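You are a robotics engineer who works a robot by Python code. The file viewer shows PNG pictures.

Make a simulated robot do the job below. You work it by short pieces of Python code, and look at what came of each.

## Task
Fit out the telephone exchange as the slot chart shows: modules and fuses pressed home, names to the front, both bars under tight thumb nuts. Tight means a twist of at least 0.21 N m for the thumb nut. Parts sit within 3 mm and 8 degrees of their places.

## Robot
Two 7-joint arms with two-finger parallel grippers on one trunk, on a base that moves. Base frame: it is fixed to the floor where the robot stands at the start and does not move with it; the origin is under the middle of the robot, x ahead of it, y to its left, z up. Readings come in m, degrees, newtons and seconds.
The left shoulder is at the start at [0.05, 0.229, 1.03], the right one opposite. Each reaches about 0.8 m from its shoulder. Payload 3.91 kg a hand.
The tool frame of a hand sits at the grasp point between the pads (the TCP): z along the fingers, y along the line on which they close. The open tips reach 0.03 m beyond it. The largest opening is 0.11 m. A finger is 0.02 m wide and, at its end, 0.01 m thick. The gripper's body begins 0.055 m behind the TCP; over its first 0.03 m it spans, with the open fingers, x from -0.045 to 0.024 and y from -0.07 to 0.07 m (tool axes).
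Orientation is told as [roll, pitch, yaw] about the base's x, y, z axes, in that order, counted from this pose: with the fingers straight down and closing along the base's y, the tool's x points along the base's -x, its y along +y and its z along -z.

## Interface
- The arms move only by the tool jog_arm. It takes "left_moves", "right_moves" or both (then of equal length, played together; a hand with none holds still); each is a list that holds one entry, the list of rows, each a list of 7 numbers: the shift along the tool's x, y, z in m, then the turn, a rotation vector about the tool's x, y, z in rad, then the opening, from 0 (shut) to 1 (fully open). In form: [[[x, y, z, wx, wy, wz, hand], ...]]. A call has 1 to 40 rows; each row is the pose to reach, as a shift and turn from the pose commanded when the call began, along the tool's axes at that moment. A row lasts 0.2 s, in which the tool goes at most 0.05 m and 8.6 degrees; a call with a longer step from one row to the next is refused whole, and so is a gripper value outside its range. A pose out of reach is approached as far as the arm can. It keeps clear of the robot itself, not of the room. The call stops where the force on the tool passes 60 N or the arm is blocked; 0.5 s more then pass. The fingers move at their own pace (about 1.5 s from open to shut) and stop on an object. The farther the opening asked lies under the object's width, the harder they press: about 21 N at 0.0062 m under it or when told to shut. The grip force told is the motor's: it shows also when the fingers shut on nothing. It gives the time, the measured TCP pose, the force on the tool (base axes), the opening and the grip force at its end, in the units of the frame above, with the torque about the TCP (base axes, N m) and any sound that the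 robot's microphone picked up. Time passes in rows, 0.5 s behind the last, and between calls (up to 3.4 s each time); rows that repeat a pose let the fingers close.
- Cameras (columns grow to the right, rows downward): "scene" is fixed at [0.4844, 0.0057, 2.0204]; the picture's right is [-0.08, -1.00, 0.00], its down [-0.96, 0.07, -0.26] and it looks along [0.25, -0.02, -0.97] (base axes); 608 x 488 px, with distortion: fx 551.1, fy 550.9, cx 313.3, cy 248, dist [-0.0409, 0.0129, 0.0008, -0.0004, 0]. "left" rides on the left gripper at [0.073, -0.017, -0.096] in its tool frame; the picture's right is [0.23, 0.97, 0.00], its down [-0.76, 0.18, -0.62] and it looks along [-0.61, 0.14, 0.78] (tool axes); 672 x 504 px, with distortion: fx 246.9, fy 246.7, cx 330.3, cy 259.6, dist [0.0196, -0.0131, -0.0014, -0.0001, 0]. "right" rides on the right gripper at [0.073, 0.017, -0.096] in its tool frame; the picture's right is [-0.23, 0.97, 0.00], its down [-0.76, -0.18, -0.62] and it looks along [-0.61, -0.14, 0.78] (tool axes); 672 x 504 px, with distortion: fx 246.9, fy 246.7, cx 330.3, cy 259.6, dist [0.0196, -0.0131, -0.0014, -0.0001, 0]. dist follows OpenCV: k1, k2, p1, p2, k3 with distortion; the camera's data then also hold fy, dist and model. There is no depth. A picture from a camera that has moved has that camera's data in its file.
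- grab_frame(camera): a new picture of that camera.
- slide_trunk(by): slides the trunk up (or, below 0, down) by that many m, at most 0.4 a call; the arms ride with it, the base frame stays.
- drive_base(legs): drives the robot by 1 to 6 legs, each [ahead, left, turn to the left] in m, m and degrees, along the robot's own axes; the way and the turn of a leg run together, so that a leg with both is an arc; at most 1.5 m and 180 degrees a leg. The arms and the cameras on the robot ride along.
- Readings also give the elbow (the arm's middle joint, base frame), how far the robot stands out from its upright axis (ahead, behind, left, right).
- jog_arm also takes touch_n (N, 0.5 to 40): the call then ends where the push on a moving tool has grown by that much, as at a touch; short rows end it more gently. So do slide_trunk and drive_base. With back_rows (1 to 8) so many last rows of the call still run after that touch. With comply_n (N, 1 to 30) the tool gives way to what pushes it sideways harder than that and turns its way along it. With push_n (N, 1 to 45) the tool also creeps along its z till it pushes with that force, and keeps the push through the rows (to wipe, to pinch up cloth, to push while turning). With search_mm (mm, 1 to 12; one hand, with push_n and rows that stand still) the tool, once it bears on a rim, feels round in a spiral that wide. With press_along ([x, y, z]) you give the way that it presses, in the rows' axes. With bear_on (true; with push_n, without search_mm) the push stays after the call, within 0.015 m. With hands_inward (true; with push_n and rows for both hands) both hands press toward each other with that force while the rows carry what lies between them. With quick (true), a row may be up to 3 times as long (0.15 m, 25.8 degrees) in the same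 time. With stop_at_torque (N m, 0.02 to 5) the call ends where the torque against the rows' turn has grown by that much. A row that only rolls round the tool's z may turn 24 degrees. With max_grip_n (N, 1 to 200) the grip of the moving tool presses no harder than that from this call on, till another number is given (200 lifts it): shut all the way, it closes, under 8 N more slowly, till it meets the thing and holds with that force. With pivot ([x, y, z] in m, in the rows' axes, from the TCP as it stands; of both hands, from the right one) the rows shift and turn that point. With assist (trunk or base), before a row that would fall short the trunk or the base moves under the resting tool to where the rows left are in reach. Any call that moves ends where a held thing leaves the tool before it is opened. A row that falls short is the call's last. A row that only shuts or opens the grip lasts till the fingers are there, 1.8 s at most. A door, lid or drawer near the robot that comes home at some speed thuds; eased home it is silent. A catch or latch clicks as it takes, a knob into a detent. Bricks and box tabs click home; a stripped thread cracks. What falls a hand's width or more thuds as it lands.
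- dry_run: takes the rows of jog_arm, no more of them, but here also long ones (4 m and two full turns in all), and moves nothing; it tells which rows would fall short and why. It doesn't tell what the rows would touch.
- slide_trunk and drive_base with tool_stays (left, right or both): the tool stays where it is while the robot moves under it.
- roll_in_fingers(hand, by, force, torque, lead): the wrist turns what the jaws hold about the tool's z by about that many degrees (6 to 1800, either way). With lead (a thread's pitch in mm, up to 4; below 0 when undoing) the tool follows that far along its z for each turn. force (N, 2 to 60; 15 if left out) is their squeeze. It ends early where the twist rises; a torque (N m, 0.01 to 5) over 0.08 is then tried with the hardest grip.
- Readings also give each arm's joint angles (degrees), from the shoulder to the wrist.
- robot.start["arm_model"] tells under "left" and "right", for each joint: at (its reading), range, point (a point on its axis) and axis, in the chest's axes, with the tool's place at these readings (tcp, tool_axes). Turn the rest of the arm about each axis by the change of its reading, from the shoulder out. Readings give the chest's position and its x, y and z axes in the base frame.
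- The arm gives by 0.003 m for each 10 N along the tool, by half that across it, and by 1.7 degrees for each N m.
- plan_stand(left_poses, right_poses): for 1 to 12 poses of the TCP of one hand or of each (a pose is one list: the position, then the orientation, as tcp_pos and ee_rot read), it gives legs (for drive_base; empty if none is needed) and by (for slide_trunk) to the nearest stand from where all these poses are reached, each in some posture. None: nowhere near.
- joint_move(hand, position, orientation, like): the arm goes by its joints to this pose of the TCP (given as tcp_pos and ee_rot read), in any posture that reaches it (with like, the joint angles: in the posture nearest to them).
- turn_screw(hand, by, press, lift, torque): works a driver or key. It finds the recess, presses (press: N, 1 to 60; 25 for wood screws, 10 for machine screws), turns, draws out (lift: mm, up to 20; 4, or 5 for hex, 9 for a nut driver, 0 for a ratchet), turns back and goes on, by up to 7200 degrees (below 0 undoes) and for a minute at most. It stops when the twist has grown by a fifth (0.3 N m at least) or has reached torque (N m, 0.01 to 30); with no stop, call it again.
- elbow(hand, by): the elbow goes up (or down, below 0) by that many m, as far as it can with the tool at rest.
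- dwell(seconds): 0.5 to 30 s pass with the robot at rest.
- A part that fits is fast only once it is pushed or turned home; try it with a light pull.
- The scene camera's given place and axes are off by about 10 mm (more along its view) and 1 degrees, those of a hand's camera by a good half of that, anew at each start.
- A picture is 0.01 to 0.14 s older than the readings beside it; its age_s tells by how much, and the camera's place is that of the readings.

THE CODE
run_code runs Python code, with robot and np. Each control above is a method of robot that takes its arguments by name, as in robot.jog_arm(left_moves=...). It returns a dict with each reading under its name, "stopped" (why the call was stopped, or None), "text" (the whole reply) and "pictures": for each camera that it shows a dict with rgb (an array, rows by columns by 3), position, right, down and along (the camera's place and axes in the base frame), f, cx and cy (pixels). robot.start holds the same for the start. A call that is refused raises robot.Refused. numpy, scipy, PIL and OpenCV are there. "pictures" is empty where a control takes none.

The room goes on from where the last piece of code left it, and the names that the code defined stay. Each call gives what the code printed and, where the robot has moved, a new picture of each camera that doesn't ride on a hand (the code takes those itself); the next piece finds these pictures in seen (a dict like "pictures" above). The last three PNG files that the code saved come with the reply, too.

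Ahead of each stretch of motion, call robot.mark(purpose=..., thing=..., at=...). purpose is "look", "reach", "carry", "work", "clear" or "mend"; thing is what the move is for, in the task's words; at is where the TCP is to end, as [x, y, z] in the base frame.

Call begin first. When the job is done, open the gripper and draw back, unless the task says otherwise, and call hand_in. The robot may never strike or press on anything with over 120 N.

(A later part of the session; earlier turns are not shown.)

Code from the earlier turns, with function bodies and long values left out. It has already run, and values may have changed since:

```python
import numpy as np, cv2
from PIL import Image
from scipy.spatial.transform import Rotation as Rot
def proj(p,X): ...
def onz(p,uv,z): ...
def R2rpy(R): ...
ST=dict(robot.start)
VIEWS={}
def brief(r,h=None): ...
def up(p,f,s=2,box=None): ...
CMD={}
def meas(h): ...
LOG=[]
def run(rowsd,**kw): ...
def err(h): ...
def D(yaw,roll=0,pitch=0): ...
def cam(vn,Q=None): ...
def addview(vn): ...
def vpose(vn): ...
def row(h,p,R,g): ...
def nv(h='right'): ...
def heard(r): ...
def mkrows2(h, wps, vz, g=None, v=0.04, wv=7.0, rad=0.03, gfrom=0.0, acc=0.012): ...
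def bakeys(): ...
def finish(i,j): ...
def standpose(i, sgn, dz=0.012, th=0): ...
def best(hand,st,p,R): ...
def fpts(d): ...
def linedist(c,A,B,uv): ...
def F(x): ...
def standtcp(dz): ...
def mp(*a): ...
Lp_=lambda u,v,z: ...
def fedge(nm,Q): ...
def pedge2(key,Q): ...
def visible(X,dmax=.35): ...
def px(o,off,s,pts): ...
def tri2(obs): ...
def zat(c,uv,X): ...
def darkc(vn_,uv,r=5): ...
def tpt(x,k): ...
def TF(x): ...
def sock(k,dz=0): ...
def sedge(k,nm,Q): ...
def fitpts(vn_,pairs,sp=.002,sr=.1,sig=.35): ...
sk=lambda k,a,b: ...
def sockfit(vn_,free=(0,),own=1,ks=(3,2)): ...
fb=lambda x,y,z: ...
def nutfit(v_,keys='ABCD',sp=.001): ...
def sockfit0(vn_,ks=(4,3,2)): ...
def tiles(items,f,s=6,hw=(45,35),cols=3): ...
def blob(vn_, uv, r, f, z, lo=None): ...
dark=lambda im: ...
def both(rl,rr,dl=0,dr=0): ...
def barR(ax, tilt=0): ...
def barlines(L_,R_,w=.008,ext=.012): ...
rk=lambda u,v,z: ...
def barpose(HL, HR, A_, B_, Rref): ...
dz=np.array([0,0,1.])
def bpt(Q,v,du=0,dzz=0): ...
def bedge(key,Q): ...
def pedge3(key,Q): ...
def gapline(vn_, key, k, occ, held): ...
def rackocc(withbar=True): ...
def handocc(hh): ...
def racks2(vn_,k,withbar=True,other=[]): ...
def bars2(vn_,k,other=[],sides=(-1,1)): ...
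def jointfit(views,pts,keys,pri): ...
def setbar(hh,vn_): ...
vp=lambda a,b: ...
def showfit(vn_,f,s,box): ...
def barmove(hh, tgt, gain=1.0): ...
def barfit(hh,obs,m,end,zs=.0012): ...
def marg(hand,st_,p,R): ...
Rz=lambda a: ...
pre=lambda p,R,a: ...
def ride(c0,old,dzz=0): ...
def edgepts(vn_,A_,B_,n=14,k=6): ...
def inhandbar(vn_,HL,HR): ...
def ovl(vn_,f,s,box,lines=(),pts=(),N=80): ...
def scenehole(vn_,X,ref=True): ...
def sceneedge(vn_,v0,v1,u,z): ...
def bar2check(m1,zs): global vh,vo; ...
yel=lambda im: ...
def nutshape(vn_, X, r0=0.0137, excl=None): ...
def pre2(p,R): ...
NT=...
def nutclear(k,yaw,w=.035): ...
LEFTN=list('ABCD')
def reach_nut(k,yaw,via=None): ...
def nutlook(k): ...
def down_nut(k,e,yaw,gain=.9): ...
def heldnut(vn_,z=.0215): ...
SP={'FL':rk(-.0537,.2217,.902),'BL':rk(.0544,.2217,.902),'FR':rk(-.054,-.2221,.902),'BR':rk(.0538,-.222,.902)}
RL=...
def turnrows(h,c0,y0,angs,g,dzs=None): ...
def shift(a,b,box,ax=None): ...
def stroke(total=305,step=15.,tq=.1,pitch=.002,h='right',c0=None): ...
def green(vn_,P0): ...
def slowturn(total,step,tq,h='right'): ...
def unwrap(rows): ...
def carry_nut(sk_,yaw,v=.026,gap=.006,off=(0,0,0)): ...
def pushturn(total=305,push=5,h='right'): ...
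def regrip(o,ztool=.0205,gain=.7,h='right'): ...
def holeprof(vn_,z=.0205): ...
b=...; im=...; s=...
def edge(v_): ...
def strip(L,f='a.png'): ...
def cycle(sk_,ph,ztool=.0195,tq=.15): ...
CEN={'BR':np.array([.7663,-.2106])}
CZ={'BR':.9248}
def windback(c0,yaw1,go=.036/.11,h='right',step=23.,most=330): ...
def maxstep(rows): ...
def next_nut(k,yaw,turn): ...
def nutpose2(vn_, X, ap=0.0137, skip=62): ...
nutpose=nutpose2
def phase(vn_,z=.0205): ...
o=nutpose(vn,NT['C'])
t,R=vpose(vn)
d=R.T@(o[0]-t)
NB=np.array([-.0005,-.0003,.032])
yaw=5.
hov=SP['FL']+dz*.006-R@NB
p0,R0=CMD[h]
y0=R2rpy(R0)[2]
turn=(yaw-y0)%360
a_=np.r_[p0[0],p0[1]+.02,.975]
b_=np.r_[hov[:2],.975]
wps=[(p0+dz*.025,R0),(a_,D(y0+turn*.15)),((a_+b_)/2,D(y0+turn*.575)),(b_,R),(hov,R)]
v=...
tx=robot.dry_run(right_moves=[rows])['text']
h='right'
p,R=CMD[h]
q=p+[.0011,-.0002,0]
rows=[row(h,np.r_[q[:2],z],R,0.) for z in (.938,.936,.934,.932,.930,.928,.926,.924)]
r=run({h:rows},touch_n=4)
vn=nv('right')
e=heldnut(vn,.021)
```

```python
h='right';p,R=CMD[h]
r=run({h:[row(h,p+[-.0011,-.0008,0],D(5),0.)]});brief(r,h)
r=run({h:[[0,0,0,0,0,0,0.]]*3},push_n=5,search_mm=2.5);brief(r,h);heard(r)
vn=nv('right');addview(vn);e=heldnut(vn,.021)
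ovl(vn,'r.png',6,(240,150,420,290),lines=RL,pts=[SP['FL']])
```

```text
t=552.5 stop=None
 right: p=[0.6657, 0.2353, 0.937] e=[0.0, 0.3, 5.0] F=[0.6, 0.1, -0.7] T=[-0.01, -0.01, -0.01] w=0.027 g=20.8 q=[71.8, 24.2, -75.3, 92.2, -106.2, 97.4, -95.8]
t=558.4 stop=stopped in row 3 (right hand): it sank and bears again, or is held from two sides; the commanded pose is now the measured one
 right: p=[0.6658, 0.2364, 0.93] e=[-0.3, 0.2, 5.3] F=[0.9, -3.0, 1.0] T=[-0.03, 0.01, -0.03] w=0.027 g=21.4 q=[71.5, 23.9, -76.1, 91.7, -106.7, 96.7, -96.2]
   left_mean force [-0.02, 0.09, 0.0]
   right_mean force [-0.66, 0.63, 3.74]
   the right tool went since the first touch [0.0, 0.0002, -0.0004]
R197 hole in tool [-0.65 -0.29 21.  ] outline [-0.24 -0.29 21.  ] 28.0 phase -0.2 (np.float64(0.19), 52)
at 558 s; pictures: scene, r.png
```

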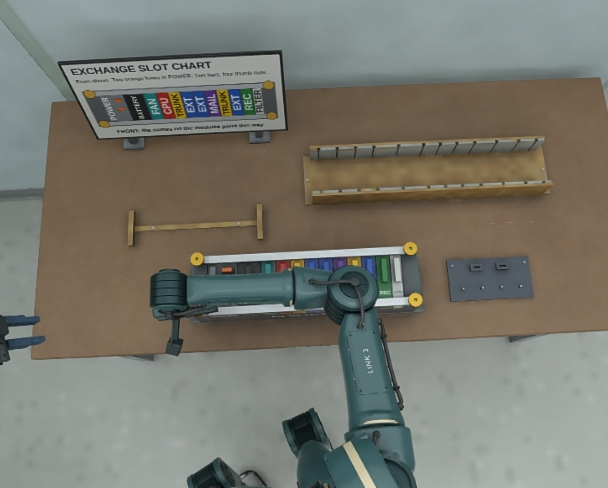

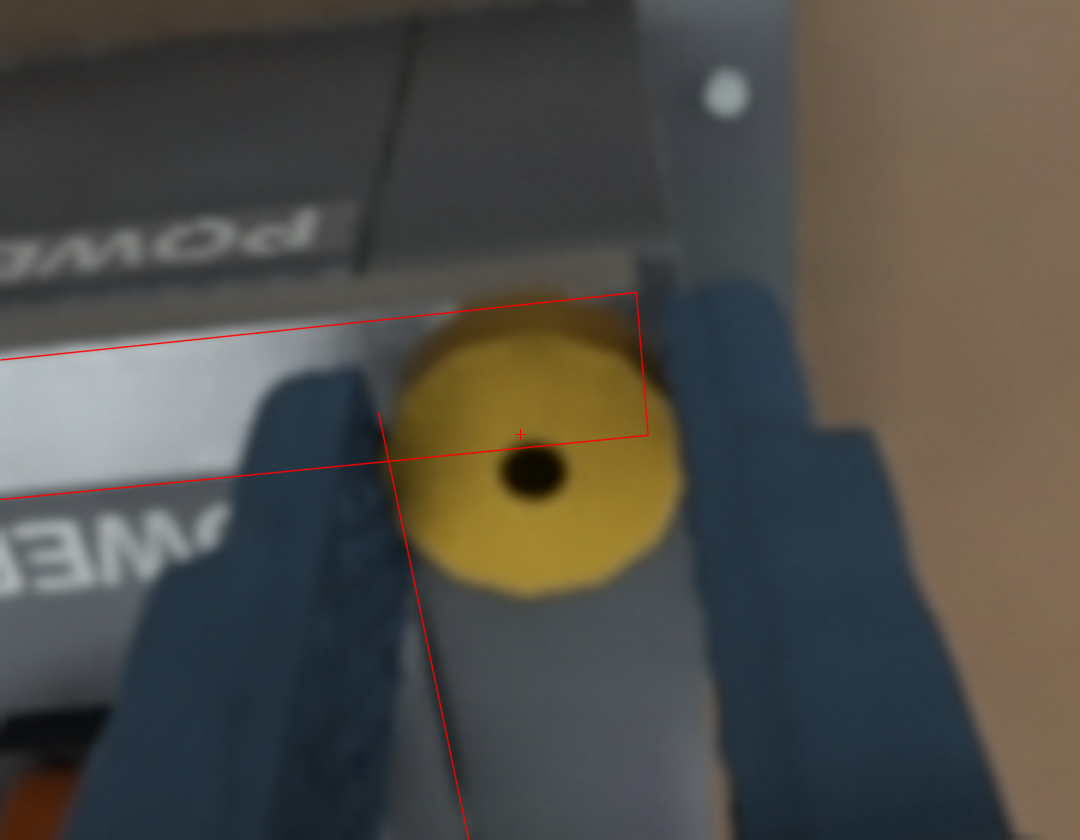

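```python
def pushturn(total=305,push=5,h='right',off=(0,0,0)):
    p,R=CMD[h];p=p+off;y0=R2rpy(R)[2];angs=[5,15]+list(np.linspace(15,total,int(np.ceil((total-15)/21))+1)[1:])
    r=run({h:turnrows(h,p,y0,angs,0.)},push_n=push,stop_at_torque=.15);brief(r,h);heard(r)
    if not r['stopped']: CMD[h]=(np.r_[p[:2],r[h+'_tcp_pos'][2]-.0003*r[h+'_force'][2]-.001],D(y0-total))
    return r
h='right';p,R=CMD[h]
robot.mark(purpose='work',thing='thumb nut',at=[float(p[0]),float(p[1]),.924])
r=pushturn(255,off=(.0002,-.0006,0));print(r['right_elbow'])
a=nv('right');addview(a);ph=phase(a);SEQ=['R197',a]
if not r['stopped'] and 'heard' not in r and r['right_tcp_pos'][2]<.9305:
    CEN['FL']=np.array([.6662,.2356]);CZ['FL']=.928
    a,o=windback(np.r_[CEN['FL'],CZ['FL']],ph+2);SEQ.append(a)
    if np.linalg.norm((o[0]-meas('right')[0])[:2])<.003:
        regrip(o,gain=.5);r=pushturn(int(158-ST['right_joint angles'][6]))
        a=nv('right');addview(a);ph=phase(a);SEQ.append(a)
strip(SEQ);tiles([(v_,SP['FL']) for v_ in SEQ[-2:]],'t.png',s=10,hw=(45,35),cols=2)
```

```text
t=561.7 stop=None
 right: p=[0.6657, 0.235, 0.9288] e=[-0.3, 0.0, 110.5] F=[0.8, -3.5, 3.5] T=[-0.15, 0.07, 0.02] w=0.027 g=21.4 q=[52.2, 14.8, -49.2, 92.2, -129.8, 114.7, 148.6]
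[0.5987, -0.0342, 1.0046]
R198 hole px [328.2 228.1] phase 22.1 rms 0.08
t=566.0 stop=None
 right: p=[0.6658, 0.2352, 0.9288] e=[0.0, 0.0, 54.4] F=[0.1, -0.5, 0.7] T=[-0.02, 0.02, 0.01] w=0.0359 g=0.0 q=[80.7, 25.3, -88.5, 91.9, -98.5, 87.8, -143.5]
(array([-0.4, -0.4,  0.8]), array([0. , 0. , 0.3]))
R199 top [0.6664 0.2359 0.9076] phase 19.8 rms 0.06 118 | in tool [-0.9 -0.1 21.2]
t=566.6 stop=None
 right: p=[0.6661, 0.2359, 0.9275] e=[0.1, 0.0, 52.1] F=[-1.2, 0.3, -0.2] T=[0.05, 0.04, -0.01] w=0.0266 g=20.9 q=[80.5, 25.2, -88.4, 91.8, -98.6, 87.8, -141.2]
(array([-0.26, -0.12, -0.16]), array([0.06, 0.08, 0.26]))
t=570.3 stop=None
 right: p=[0.6657, 0.236, 0.927] e=[-0.2, 0.0, 113.0] F=[-2.2, 0.2, 3.3] T=[0.0, 0.22, 0.03] w=0.0252 g=21.1 q=[64.9, 22.1, -67.6, 91.7, -113.4, 102.1, 153.9]
R200 hole px [327.8 227.8] phase 28.8 rms 0.08
R197 contrast 1.1 edge 3.375
R198 contrast 7.7 edge -2.75
R199 contrast 1.4 edge 3.375
R200 contrast 22.1 edge -0.875
R199 (282, 186, 372, 256)
R200 (283, 185, 373, 255)
at 570 s; pictures: scene, a.png, t.png
```

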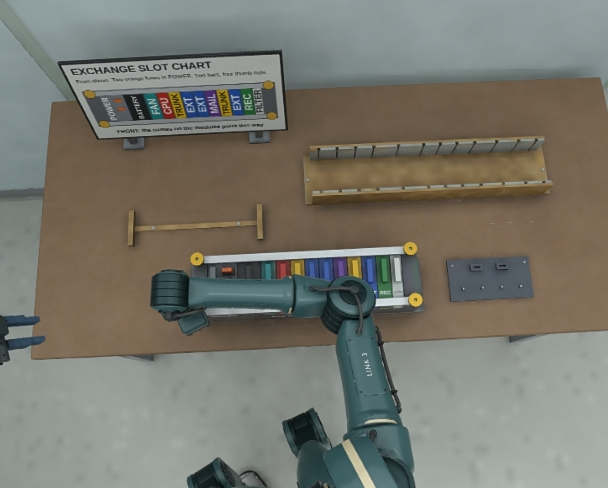

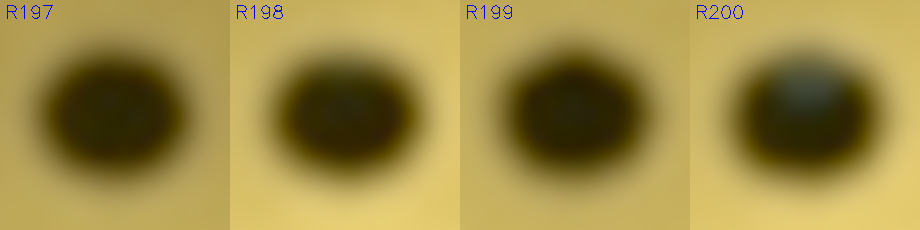

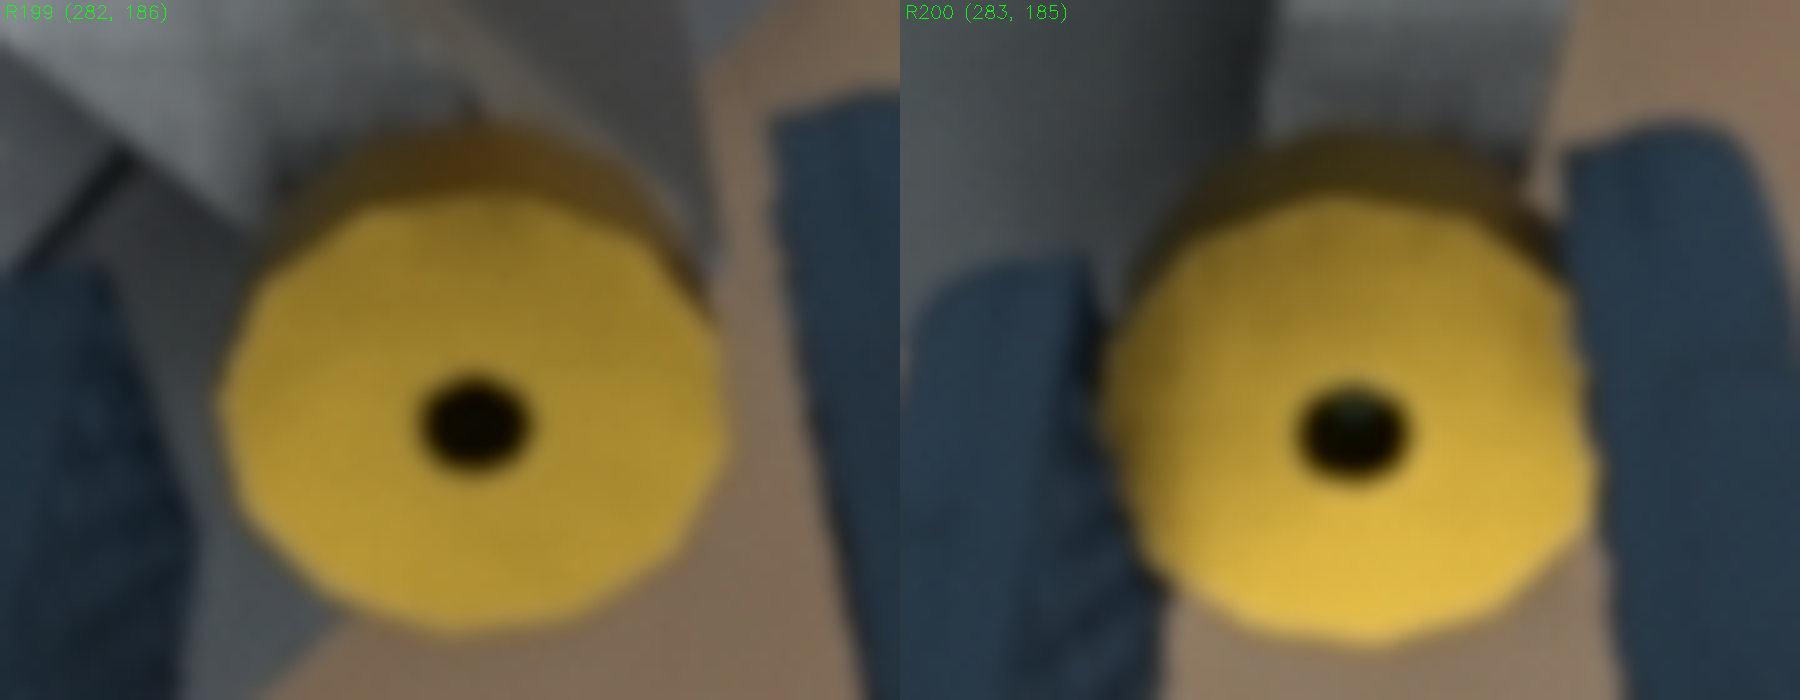

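```python
CEN['FL']=np.array([.666,.2357]);CZ['FL']=.9265
for i in range(2):
    r,ph=cycle('FL',ph,ztool=.0205)
    if r['stopped'] or 'heard' in r or r['right_elbow'][2]<1.03: break
strip(SEQ)
```

```text
t=574.6 stop=None
 right: p=[0.6668, 0.2353, 0.9253] e=[0.0, 0.0, 61.1] F=[-0.7, 0.7, 0.1] T=[0.01, -0.01, 0.04] w=0.0365 g=0.0 q=[81.1, 25.3, -89.5, 91.7, -98.2, 86.9, -150.1]
(array([ 0.8, -0.4, -1.2]), array([0. , 0. , 0.3]))
R201 top [0.6669 0.2357 0.9056] phase 1.0 rms 0.07 118 | in tool [-0.4  0.1 19.7]
t=575.4 stop=None
 right: p=[0.6663, 0.2357, 0.9254] e=[0.0, -0.1, 62.8] F=[-0.9, 1.3, -0.3] T=[0.03, 0.04, 0.01] w=0.0253 g=21.1 q=[81.1, 25.2, -89.5, 91.8, -98.1, 86.9, -151.9]
(array([ 0.37, -0.25, -1.52]), array([ 0.09, -0.05, -0.17]))
t=579.0 stop=None
 right: p=[0.6661, 0.2354, 0.9257] e=[0.1, 0.0, 113.9] F=[-1.5, 2.4, 0.8] T=[-0.03, -0.03, -0.01] w=0.0253 g=20.7 q=[65.7, 22.6, -68.9, 91.8, -112.4, 101.0, 153.2]
(array([ 0.17, -0.55, -0.54]), array([-0.04,  0.09, -0.07]))
R202 hole px [328.  228.6] phase 16.3 rms 0.06
elbow [0.6339, -0.0567, 1.065]
t=582.7 stop=None
 right: p=[0.6646, 0.2346, 0.9249] e=[0.2, -0.3, 48.6] F=[-0.8, -0.7, 0.3] T=[0.01, -0.01, -0.02] w=0.0362 g=0.1 q=[80.8, 25.5, -89.2, 92.1, -98.4, 86.8, -137.4]
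(array([-1.4 , -1.1 , -1.32]), array([ 0.36, -0.05,  0.3 ]))
R203 top [0.6658 0.2356 0.905 ] phase 16.5 rms 0.07 118 | in tool [-1.4 -0.3 19.9]
t=583.3 stop=None
 right: p=[0.6666, 0.237, 0.9263] e=[0.3, -0.3, 49.0] F=[-0.4, 1.5, 0.9] T=[0.0, 0.02, 0.04] w=0.0268 g=20.6 q=[80.9, 25.3, -89.2, 91.8, -98.3, 86.9, -138.0]
(array([ 0.14,  0.77, -0.21]), array([0.42, 0.03, 0.49]))
t=586.9 stop=None
 right: p=[0.6657, 0.2361, 0.9257] e=[0.1, -0.2, 112.6] F=[-2.7, -0.5, 2.4] T=[-0.01, -0.02, 0.03] w=0.0271 g=21.4 q=[65.9, 22.6, -69.2, 91.7, -112.2, 100.7, 154.7]
(array([-0.76, -0.13, -0.15]), array([0.15, 0.17, 0.09]))
R204 hole px [327.8 226.7] phase 19.6 rms 0.08
elbow [0.6334, -0.0573, 1.0646]
R197 contrast 1.1 edge 3.375
R198 contrast 7.7 edge -2.75
R199 contrast 1.4 edge 3.375
R200 contrast 22.1 edge -0.875
R201 contrast 20.1 edge -0.875
R202 contrast 51.9 edge -0.125
R203 contrast 42.0 edge -0.375
R204 contrast 82.2 edge 0.75
at 587 s; pictures: scene, a.png
```

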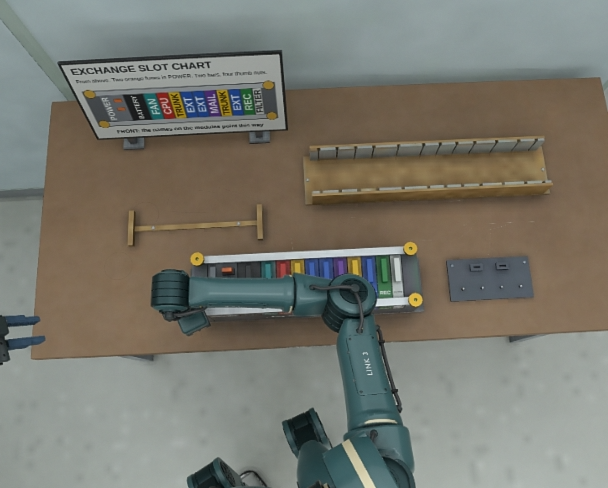

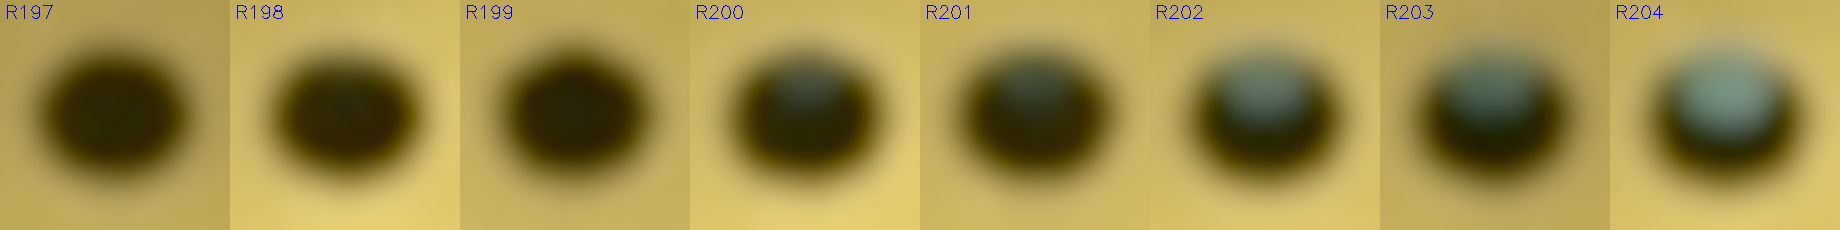

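```python
CZ['FL']=.9252
r,ph=cycle('FL',ph,ztool=.0203,tq=.17)
strip(SEQ)
```

```text
t=590.8 stop=None
 right: p=[0.6663, 0.2353, 0.9242] e=[0.3, -0.2, 51.8] F=[-0.2, 0.2, 0.2] T=[0.0, 0.02, -0.01] w=0.0359 g=0.1 q=[81.0, 25.5, -89.7, 91.9, -98.2, 86.4, -140.9]
(array([ 0.3, -0.4, -1. ]), array([0.34, 0.11, 0.2 ]))
R205 top [0.6666 0.2363 0.9049] phase 19.5 rms 0.07 118 | in tool [-0.9  0.3 19.3]
t=591.4 stop=None
 right: p=[0.6657, 0.2357, 0.9238] e=[0.3, -0.2, 51.7] F=[0.2, 0.7, 0.5] T=[-0.01, -0.02, 0.06] w=0.0266 g=20.7 q=[81.0, 25.3, -89.6, 91.7, -98.2, 86.4, -140.8]
(array([-0.33, -0.52, -1.89]), array([0.34, 0.11, 0.18]))
t=595.0 stop=None
 right: p=[0.6661, 0.2359, 0.9235] e=[0.1, -0.1, 113.8] F=[-2.0, -0.1, 0.0] T=[-0.01, -0.03, 0.1] w=0.0253 g=20.9 q=[65.9, 22.5, -69.6, 91.5, -112.2, 100.6, 153.5]
(array([ 0.07, -0.32, -1.53]), array([0.05, 0.13, 0.28]))
R206 hole px [327.9 228.3] phase 0.8 rms 0.1
elbow [0.6324, -0.0608, 1.068]
R199 contrast 1.4 edge 3.375
R200 contrast 22.1 edge -0.875
R201 contrast 20.1 edge -0.875
R202 contrast 51.9 edge -0.125
R203 contrast 42.0 edge -0.375
R204 contrast 82.2 edge 0.75
R205 contrast 61.2 edge 0.5
R206 contrast 92.2 edge 1.25
at 595 s; pictures: scene, a.png
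```

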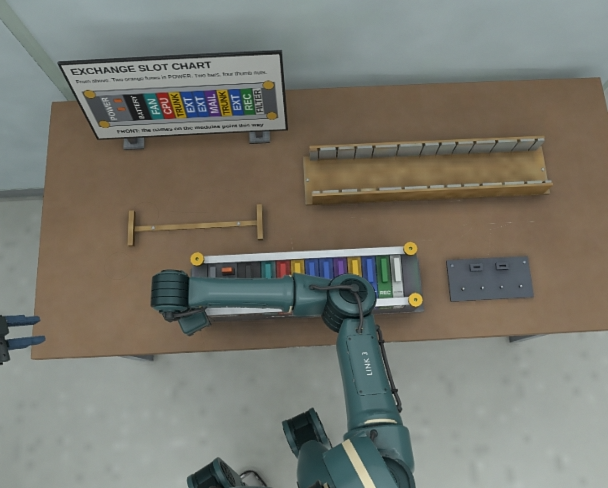

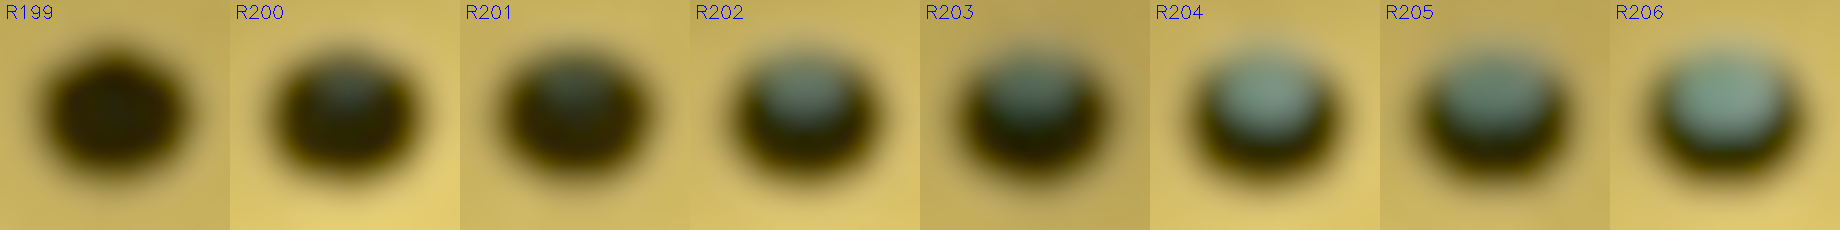

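```python
a,o=windback(np.array([.6660,.2358,.925]),ph+2,most=180);SEQ.append(a)
t,R=vpose(a);ob=blob(a,proj(cam(a),np.r_[t[:2],.904])[0],.008,lambda im:-yel(im),.904);d=R.T@(ob[0]-t);print(np.round(d*1e3,1))
assert np.hypot(*d[:2])<.0022
r=run({'right':[[0,0,0,0,0,0,0.]]});brief(r,'right')
r=slowturn(96,6.86,.38)
a=nv('right');addview(a);ph=phase(a);SEQ.append(a);strip(SEQ)
```

```text
t=597.5 stop=None
 right: p=[0.6677, 0.2355, 0.9249] e=[0.3, 0.0, -86.9] F=[-0.3, 0.1, -0.1] T=[0.03, 0.01, 0.0] w=0.0362 g=0.0 q=[75.9, 24.9, -82.8, 91.7, -103.0, 91.5, -2.9]
(array([ 1.7, -0.3, -0.1]), array([ 0.02, -0.3 ,  0.3 ]))
R207 top [0.6663 0.2345 0.9042] phase 2.0 rms 0.18 118 | in tool [-0.9 -1.6 20.7]
[-0.9 -1.5 20.9]
t=598.1 stop=None
 right: p=[0.6666, 0.2353, 0.9239] e=[0.2, 0.0, -86.8] F=[-3.1, -0.1, -0.5] T=[-0.02, 0.06, 0.03] w=0.0272 g=21.4 q=[75.9, 24.8, -82.8, 91.8, -103.0, 91.5, -3.0]
t=602.9 stop=None
 right: p=[0.6667, 0.235, 0.9235] e=[-0.3, 0.1, 177.4] F=[-2.7, 0.3, -0.7] T=[0.06, 0.13, 0.24] w=0.0254 g=21.6 q=[70.5, 24.2, -75.7, 92.1, -107.8, 96.1, 91.6]
R208 hole px [328.2 228.5] phase 20.1 rms 0.06
R201 contrast 20.1 edge -0.875
R202 contrast 51.9 edge -0.125
R203 contrast 42.0 edge -0.375
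R204 contrast 82.2 edge 0.75
R205 contrast 61.2 edge 0.5
R206 contrast 92.2 edge 1.25
R207 contrast 88.0 edge 1.25
R208 contrast 84.1 edge 1.625
at 603 s; pictures: scene, a.png
```

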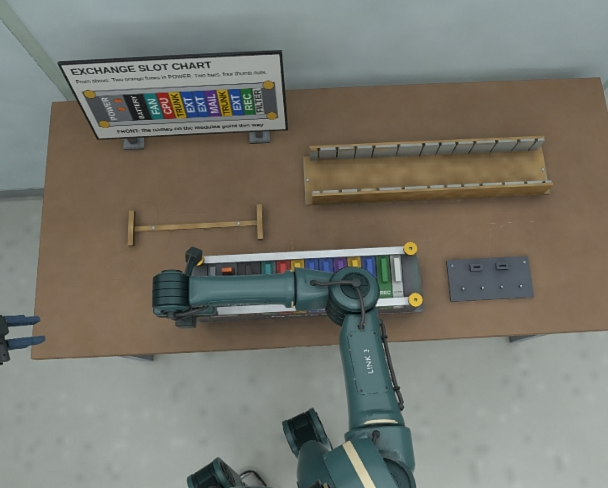

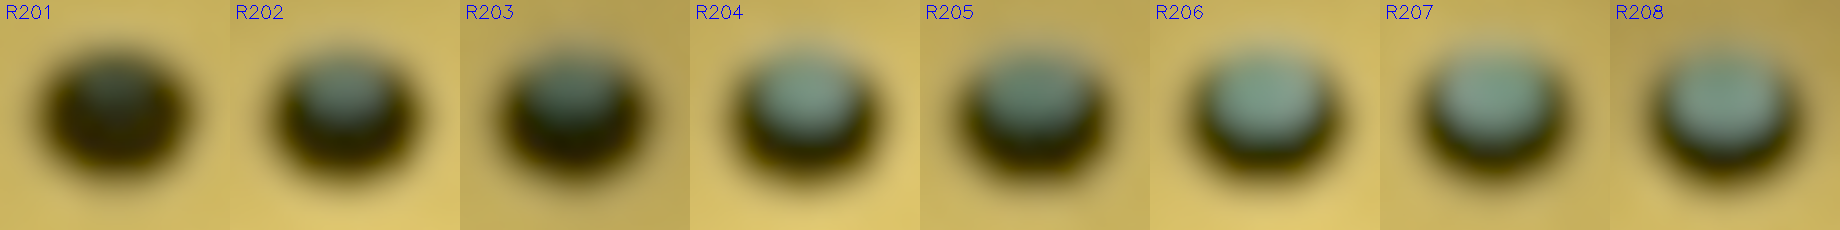

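```python
r=slowturn(28,5.6,.2)
a=nv('right');addview(a);ph=phase(a);up(VIEWS[a],'r.png',2)
```

```text
t=604.3 stop=None
 right: p=[0.6669, 0.2349, 0.9235] e=[-0.2, -0.1, 149.4] F=[-2.8, 0.8, 0.6] T=[0.05, 0.05, 0.33] w=0.0254 g=21.4 q=[68.7, 23.7, -73.2, 91.9, -109.4, 97.8, 118.8]
R209 hole px [328.3 228.9] phase 25.1 rms 0.09
at 604 s; pictures: scene, r.png
```

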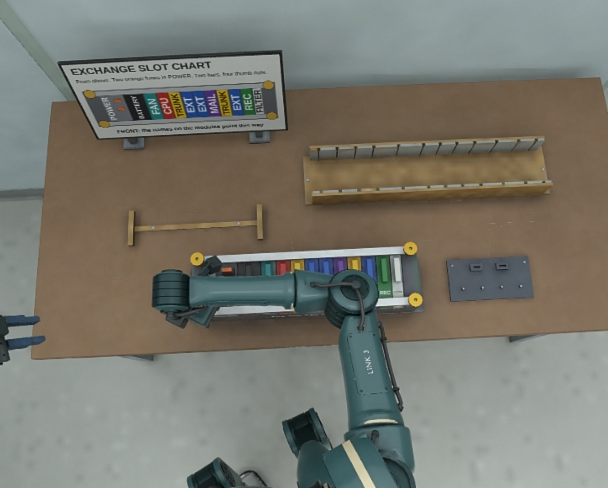

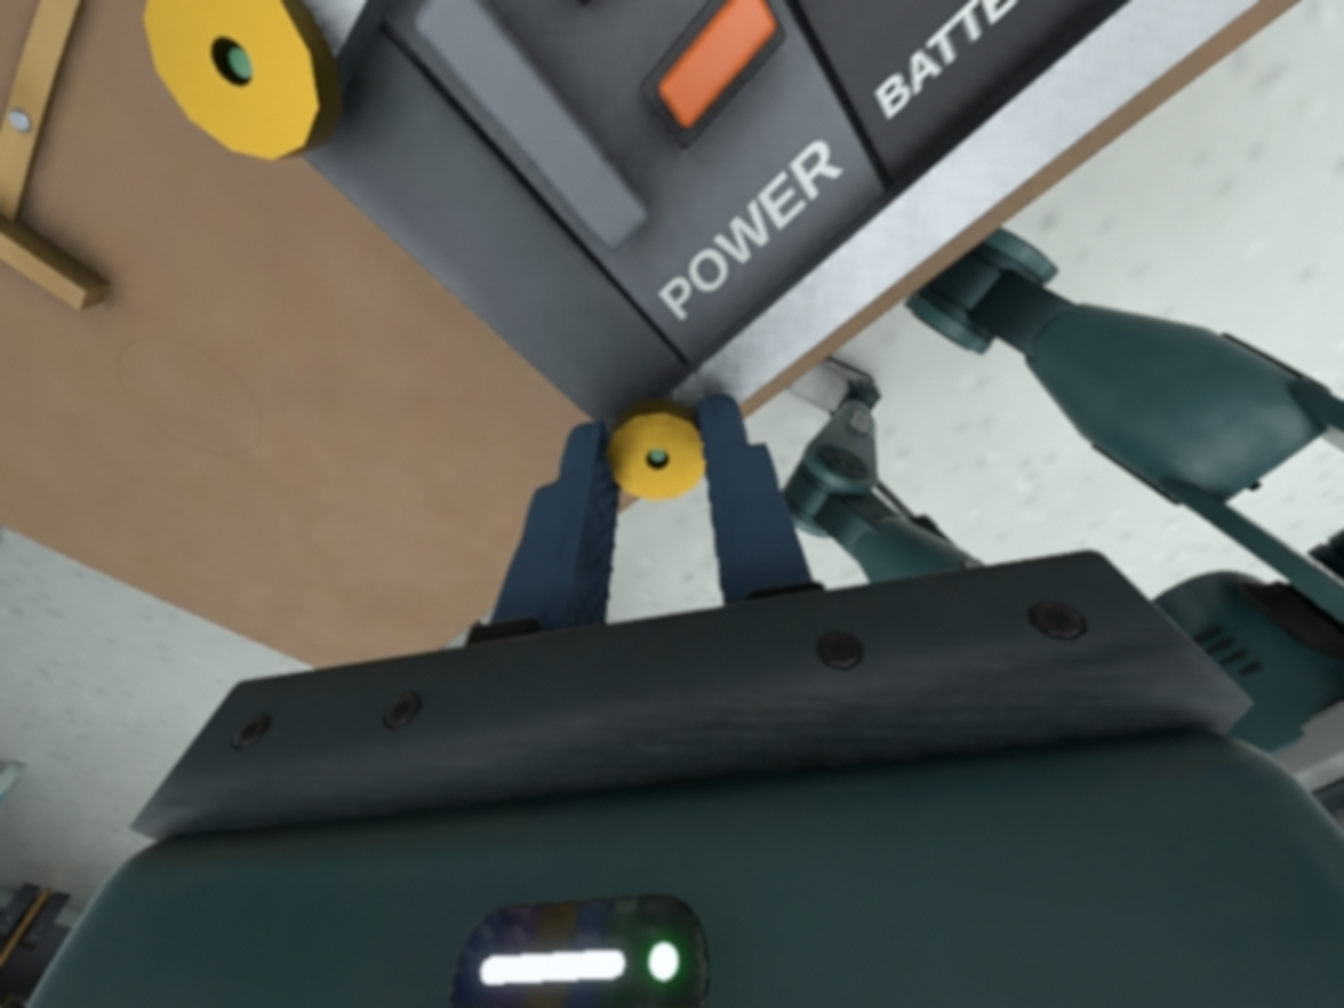

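```python
print(ST['heard'])
c=cam('R209')
for nm,uv,z in (('h1',(612,248),.897),('h2',(647,215),.897),('h3',(417,17),.897),('f1',(657,88),.905),('f2',(690,128),.905),('f3',(777,25),.905)):
    X=onz(c,np.array(uv)/2-.25,z);print(nm,np.round(X,4))
c=cam('R147')
for nm,uv,z in (('h',(563,330),.897),('h',(603,352),.897),('h',(660,100),.897),('h',(703,128),.897),('fb',(505,282),.905),('fb',(522,245),.905),('ff',(545,125),.905),('ff',(570,85),.905)):
    X=onz(c,np.array(uv)/2-.25,z);print(nm,np.round(X,4))
print([(l[0],l[1],l[4][2]) for l in LOG if l[4][2]>8])
```

```text
snap
h1 [0.7095 0.2082 0.897 ]
h2 [0.7086 0.1982 0.897 ]
h3 [0.7575 0.2065 0.897 ]
f1 [0.7215 0.1828 0.905 ]
f2 [0.7134 0.1823 0.905 ]
f3 [0.7135 0.1631 0.905 ]
h [0.7564 0.1972 0.897 ]
h [0.7567 0.2077 0.897 ]
h [0.7089 0.1981 0.897 ]
h [0.7087 0.2072 0.897 ]
fb [0.7499 0.1831 0.905 ]
fb [0.7416 0.1841 0.905 ]
ff [0.7216 0.1819 0.905 ]
ff [0.7146 0.1838 0.905 ]
[(24.4, 'right', 15.6), (40.7, 'right', 12.1), (53.7, 'right', 18.1), (75.6, 'right', 19.6), (90.8, 'right', 19.5), (104.4, 'right', 24.5), (118.8, 'right', 18.2), (133.4, 'right', 18.9), (153.9, 'right', 22.7), (170.8, 'right', 10.9), (185.8, 'right', 22.2), (238.5, 'right', 25.1)]
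at 604 s; pictures: none, as the robot has not moved
```

```python
h='right';p0,R0=CMD[h];y0=R2rpy(R0)[2];R=D(179);tg=np.array([.7328,.2038,.936]);print(err(h))
robot.mark(purpose='mend',thing='POWER module',at=[.7328,.2038,.926])
wps=[(np.r_[p0[:2],.938],R0),(np.r_[p0[:2],.958],D(y0+6)),(np.r_[tg[:2],.958],R),(tg,R)]
rows=mkrows2(h,wps,lambda p,u:1,g=.035/.11,v=.03,wv=7,rad=[.005,.015,.015],acc=.008)
for rw in rows:
    P=p0+R0@np.array(rw[:3])
    if np.linalg.norm((P-p0)[:2])>.002 or P[2]>.948: rw[6]=0.
rows=[[0,0,0,0,0,0,.035/.11]]+rows;print(len(rows),maxstep(rows),[round(x[6],2) for x in rows])
tx=robot.dry_run(right_moves=[rows])['text'];assert tx.startswith('every row'),tx
r=run({h:rows});brief(r,h);heard(r);print(err(h))
a=nv('right');addview(a);up(VIEWS[a],'r.png',2)
```

```text
(array([ 0.9, -0.9, -1.5]), array([ 0.22, -0.02,  0.64]))
11 (np.float64(0.02003143494264989), np.float64(6.5555219406229375)) [0.32, 0.32, 0.32, 0.0, 0.0, 0.0, 0.0, 0.0, 0.0, 0.0, 0.0]
t=607.0 stop=None
 right: p=[0.7329, 0.2042, 0.9341] e=[-0.4, 0.1, 178.9] F=[1.1, 0.0, -0.3] T=[0.0, -0.02, 0.02] w=0.0001 g=15.7 q=[72.6, 28.1, -73.7, 83.4, -106.3, 95.5, 77.6]
(array([ 0.1,  0.4, -1.9]), array([ 0.4 , -0.11, -0.1 ]))
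at 607 s; pictures: scene, r.png
```

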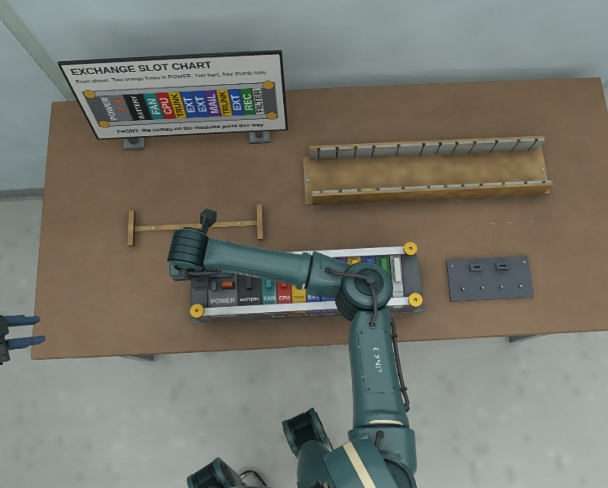

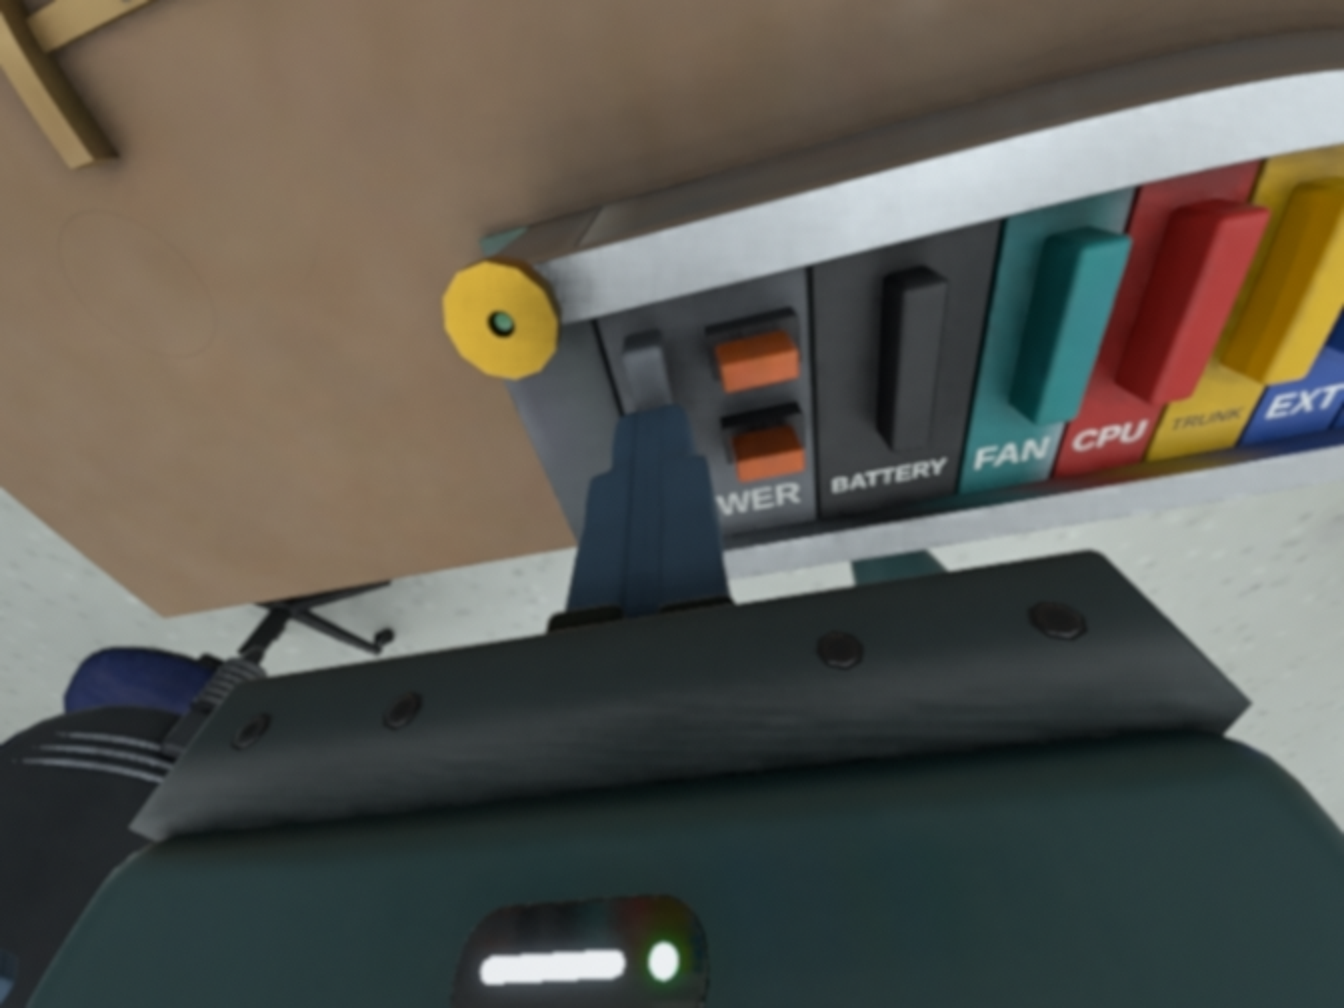

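```python
h='right';p,R=CMD[h]
rows=[row(h,p-dz*d_,R,0.) for d_ in (.004,.007,.009,.011,.013,.015,.017,.019)]
r=run({h:rows},touch_n=20);brief(r,h);heard(r)
```

```text
t=609.4 stop=stopped in row 8 (right hand): the force on the tool changed by as much as was asked; the commanded pose now lies on the row's line, as far along as the tool got
 right: p=[0.7345, 0.2046, 0.9272] e=[-0.4, 0.1, 178.9] F=[0.3, -0.6, 4.2] T=[-0.04, 0.03, 0.0] w=0.0001 g=15.2 q=[72.0, 27.9, -74.0, 82.7, -106.7, 94.8, 77.2]
at 609 s; pictures: scene
```

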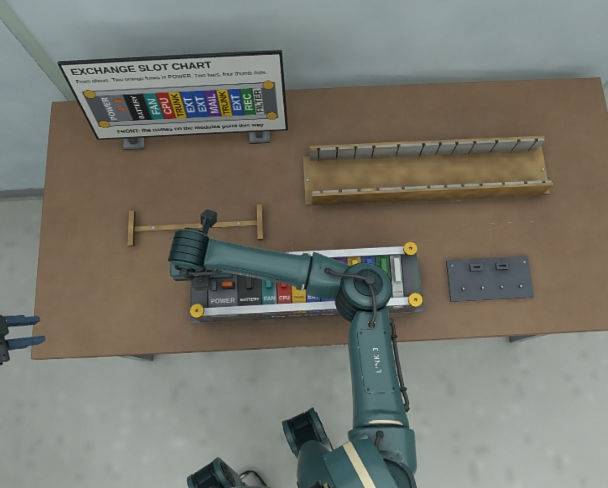

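```python
h='right';p0,R0=CMD[h];end=np.array([.53,-.16,1.03])
robot.mark(purpose='clear',thing='telephone exchange',at=end.tolist())
wps=[(np.r_[p0[:2],1.0],R0),(np.array([.60,.04,1.03]),D(165)),(end,D(140))]
rows=mkrows2(h,wps,lambda p,u:1,g=0.,v=.04,wv=7,rad=[.04,.08],acc=.01)
for rw in rows:
    if (p0+R0@np.array(rw[:3]))[2]>.955: rw[6]=1.
rl=[[0,0,0,0,0,0,1.]]*len(rows)
tx=robot.dry_run(right_moves=[rows])['text'];print(len(rows),maxstep(rows),tx);assert tx.startswith('every row')
r=run({h:rows,'left':rl});brief(r);heard(r)
s=robot.grab_frame(camera='scene')['pictures']['scene'];up(s,'s.png',6,(170,225,450,335));up(s,'c.png',6,(55,45,295,145))
b=nv('left');im=Image.fromarray(VIEWS[b]['rgb']).crop((200,160,400,320)).rotate(180);im.resize((1400,1120),Image.BICUBIC).save('l.png')
```

```text
17 (np.float64(0.04085916742951297), np.float64(4.70709394447876)) right hand would fall short: row 13, 14, 15, 16, 17 (row 13: joint 4 at its end (1 is at the shoulder); short by 0.038 m and 5.0 degrees; the last pose is in reach with the trunk moved by -0.1 m; with assist the robot looks for a place from which the rows are in reach)
Traceback (most recent call last):
  File "code197", line 8, in <module>
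    tx=robot.dry_run(right_moves=[rows])['text'];print(len(rows),maxstep(rows),tx);assert tx.startswith('every row')
                                                                                          ~~~~~~~~~~~~~^^^^^^^^^^^^^
AssertionError
at 609 s; pictures: scene
```

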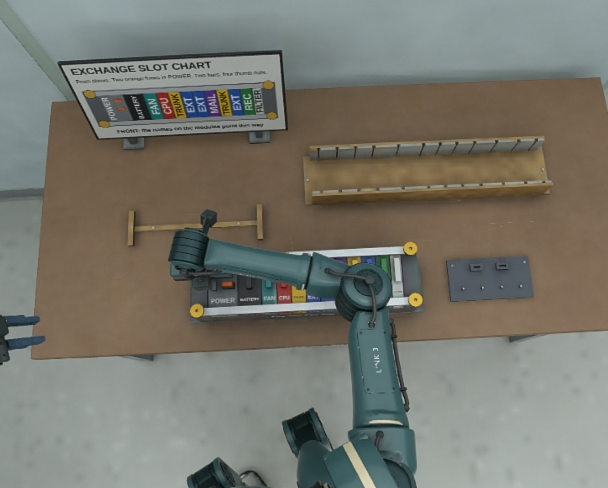

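```python
h='right';p0,R0=CMD[h];end=np.array([.58,-.42,1.02])
robot.mark(purpose='clear',thing='telephone exchange',at=end.tolist())
wps=[(np.r_[p0[:2],1.01],R0),(np.array([.68,-.10,1.02]),D(150)),(end,D(115))]
rows=mkrows2(h,wps,lambda p,u:1,g=0.,v=.044,wv=7,rad=[.04,.12],acc=.01)
for rw in rows:
    if (p0+R0@np.array(rw[:3]))[2]>.955: rw[6]=1.
rl=[[0,0,0,0,0,0,1.]]*len(rows)
tx=robot.dry_run(right_moves=[rows])['text'];print(len(rows),maxstep(rows),tx);assert tx.startswith('every row')
r=run({h:rows,'left':rl});brief(r);heard(r)
s=robot.grab_frame(camera='scene')['pictures']['scene'];up(s,'s.png',6,(170,225,450,335));up(s,'c.png',6,(55,45,295,145))
b=nv('left');im=Image.fromarray(VIEWS[b]['rgb']).crop((200,160,400,320)).rotate(180);im.resize((1400,1120),Image.BICUBIC).save('l.png')
```

```text
21 (np.float64(0.04790285199627364), np.float64(5.131921298194587)) every row is in reach
t=614.0 stop=None
 left: p=[0.6306, 0.5242, 1.0219] e=[-0.2, -30.0, -71.7] F=[-0.2, 0.2, -0.6] T=[-0.01, 0.02, -0.02] w=0.1094 g=0.0 q=[84.6, 41.3, -79.1, 69.8, 111.6, -84.3, -68.3]
 right: p=[0.5817, -0.4219, 1.0229] e=[0.0, 0.3, 115.1] F=[0.5, -0.5, 0.5] T=[0.03, -0.01, 0.02] w=0.1099 g=0.1 q=[72.8, 130.5, -80.3, 101.1, -80.0, 84.3, 60.4]
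at 614 s; pictures: scene, s.png, c.png, l.png
```

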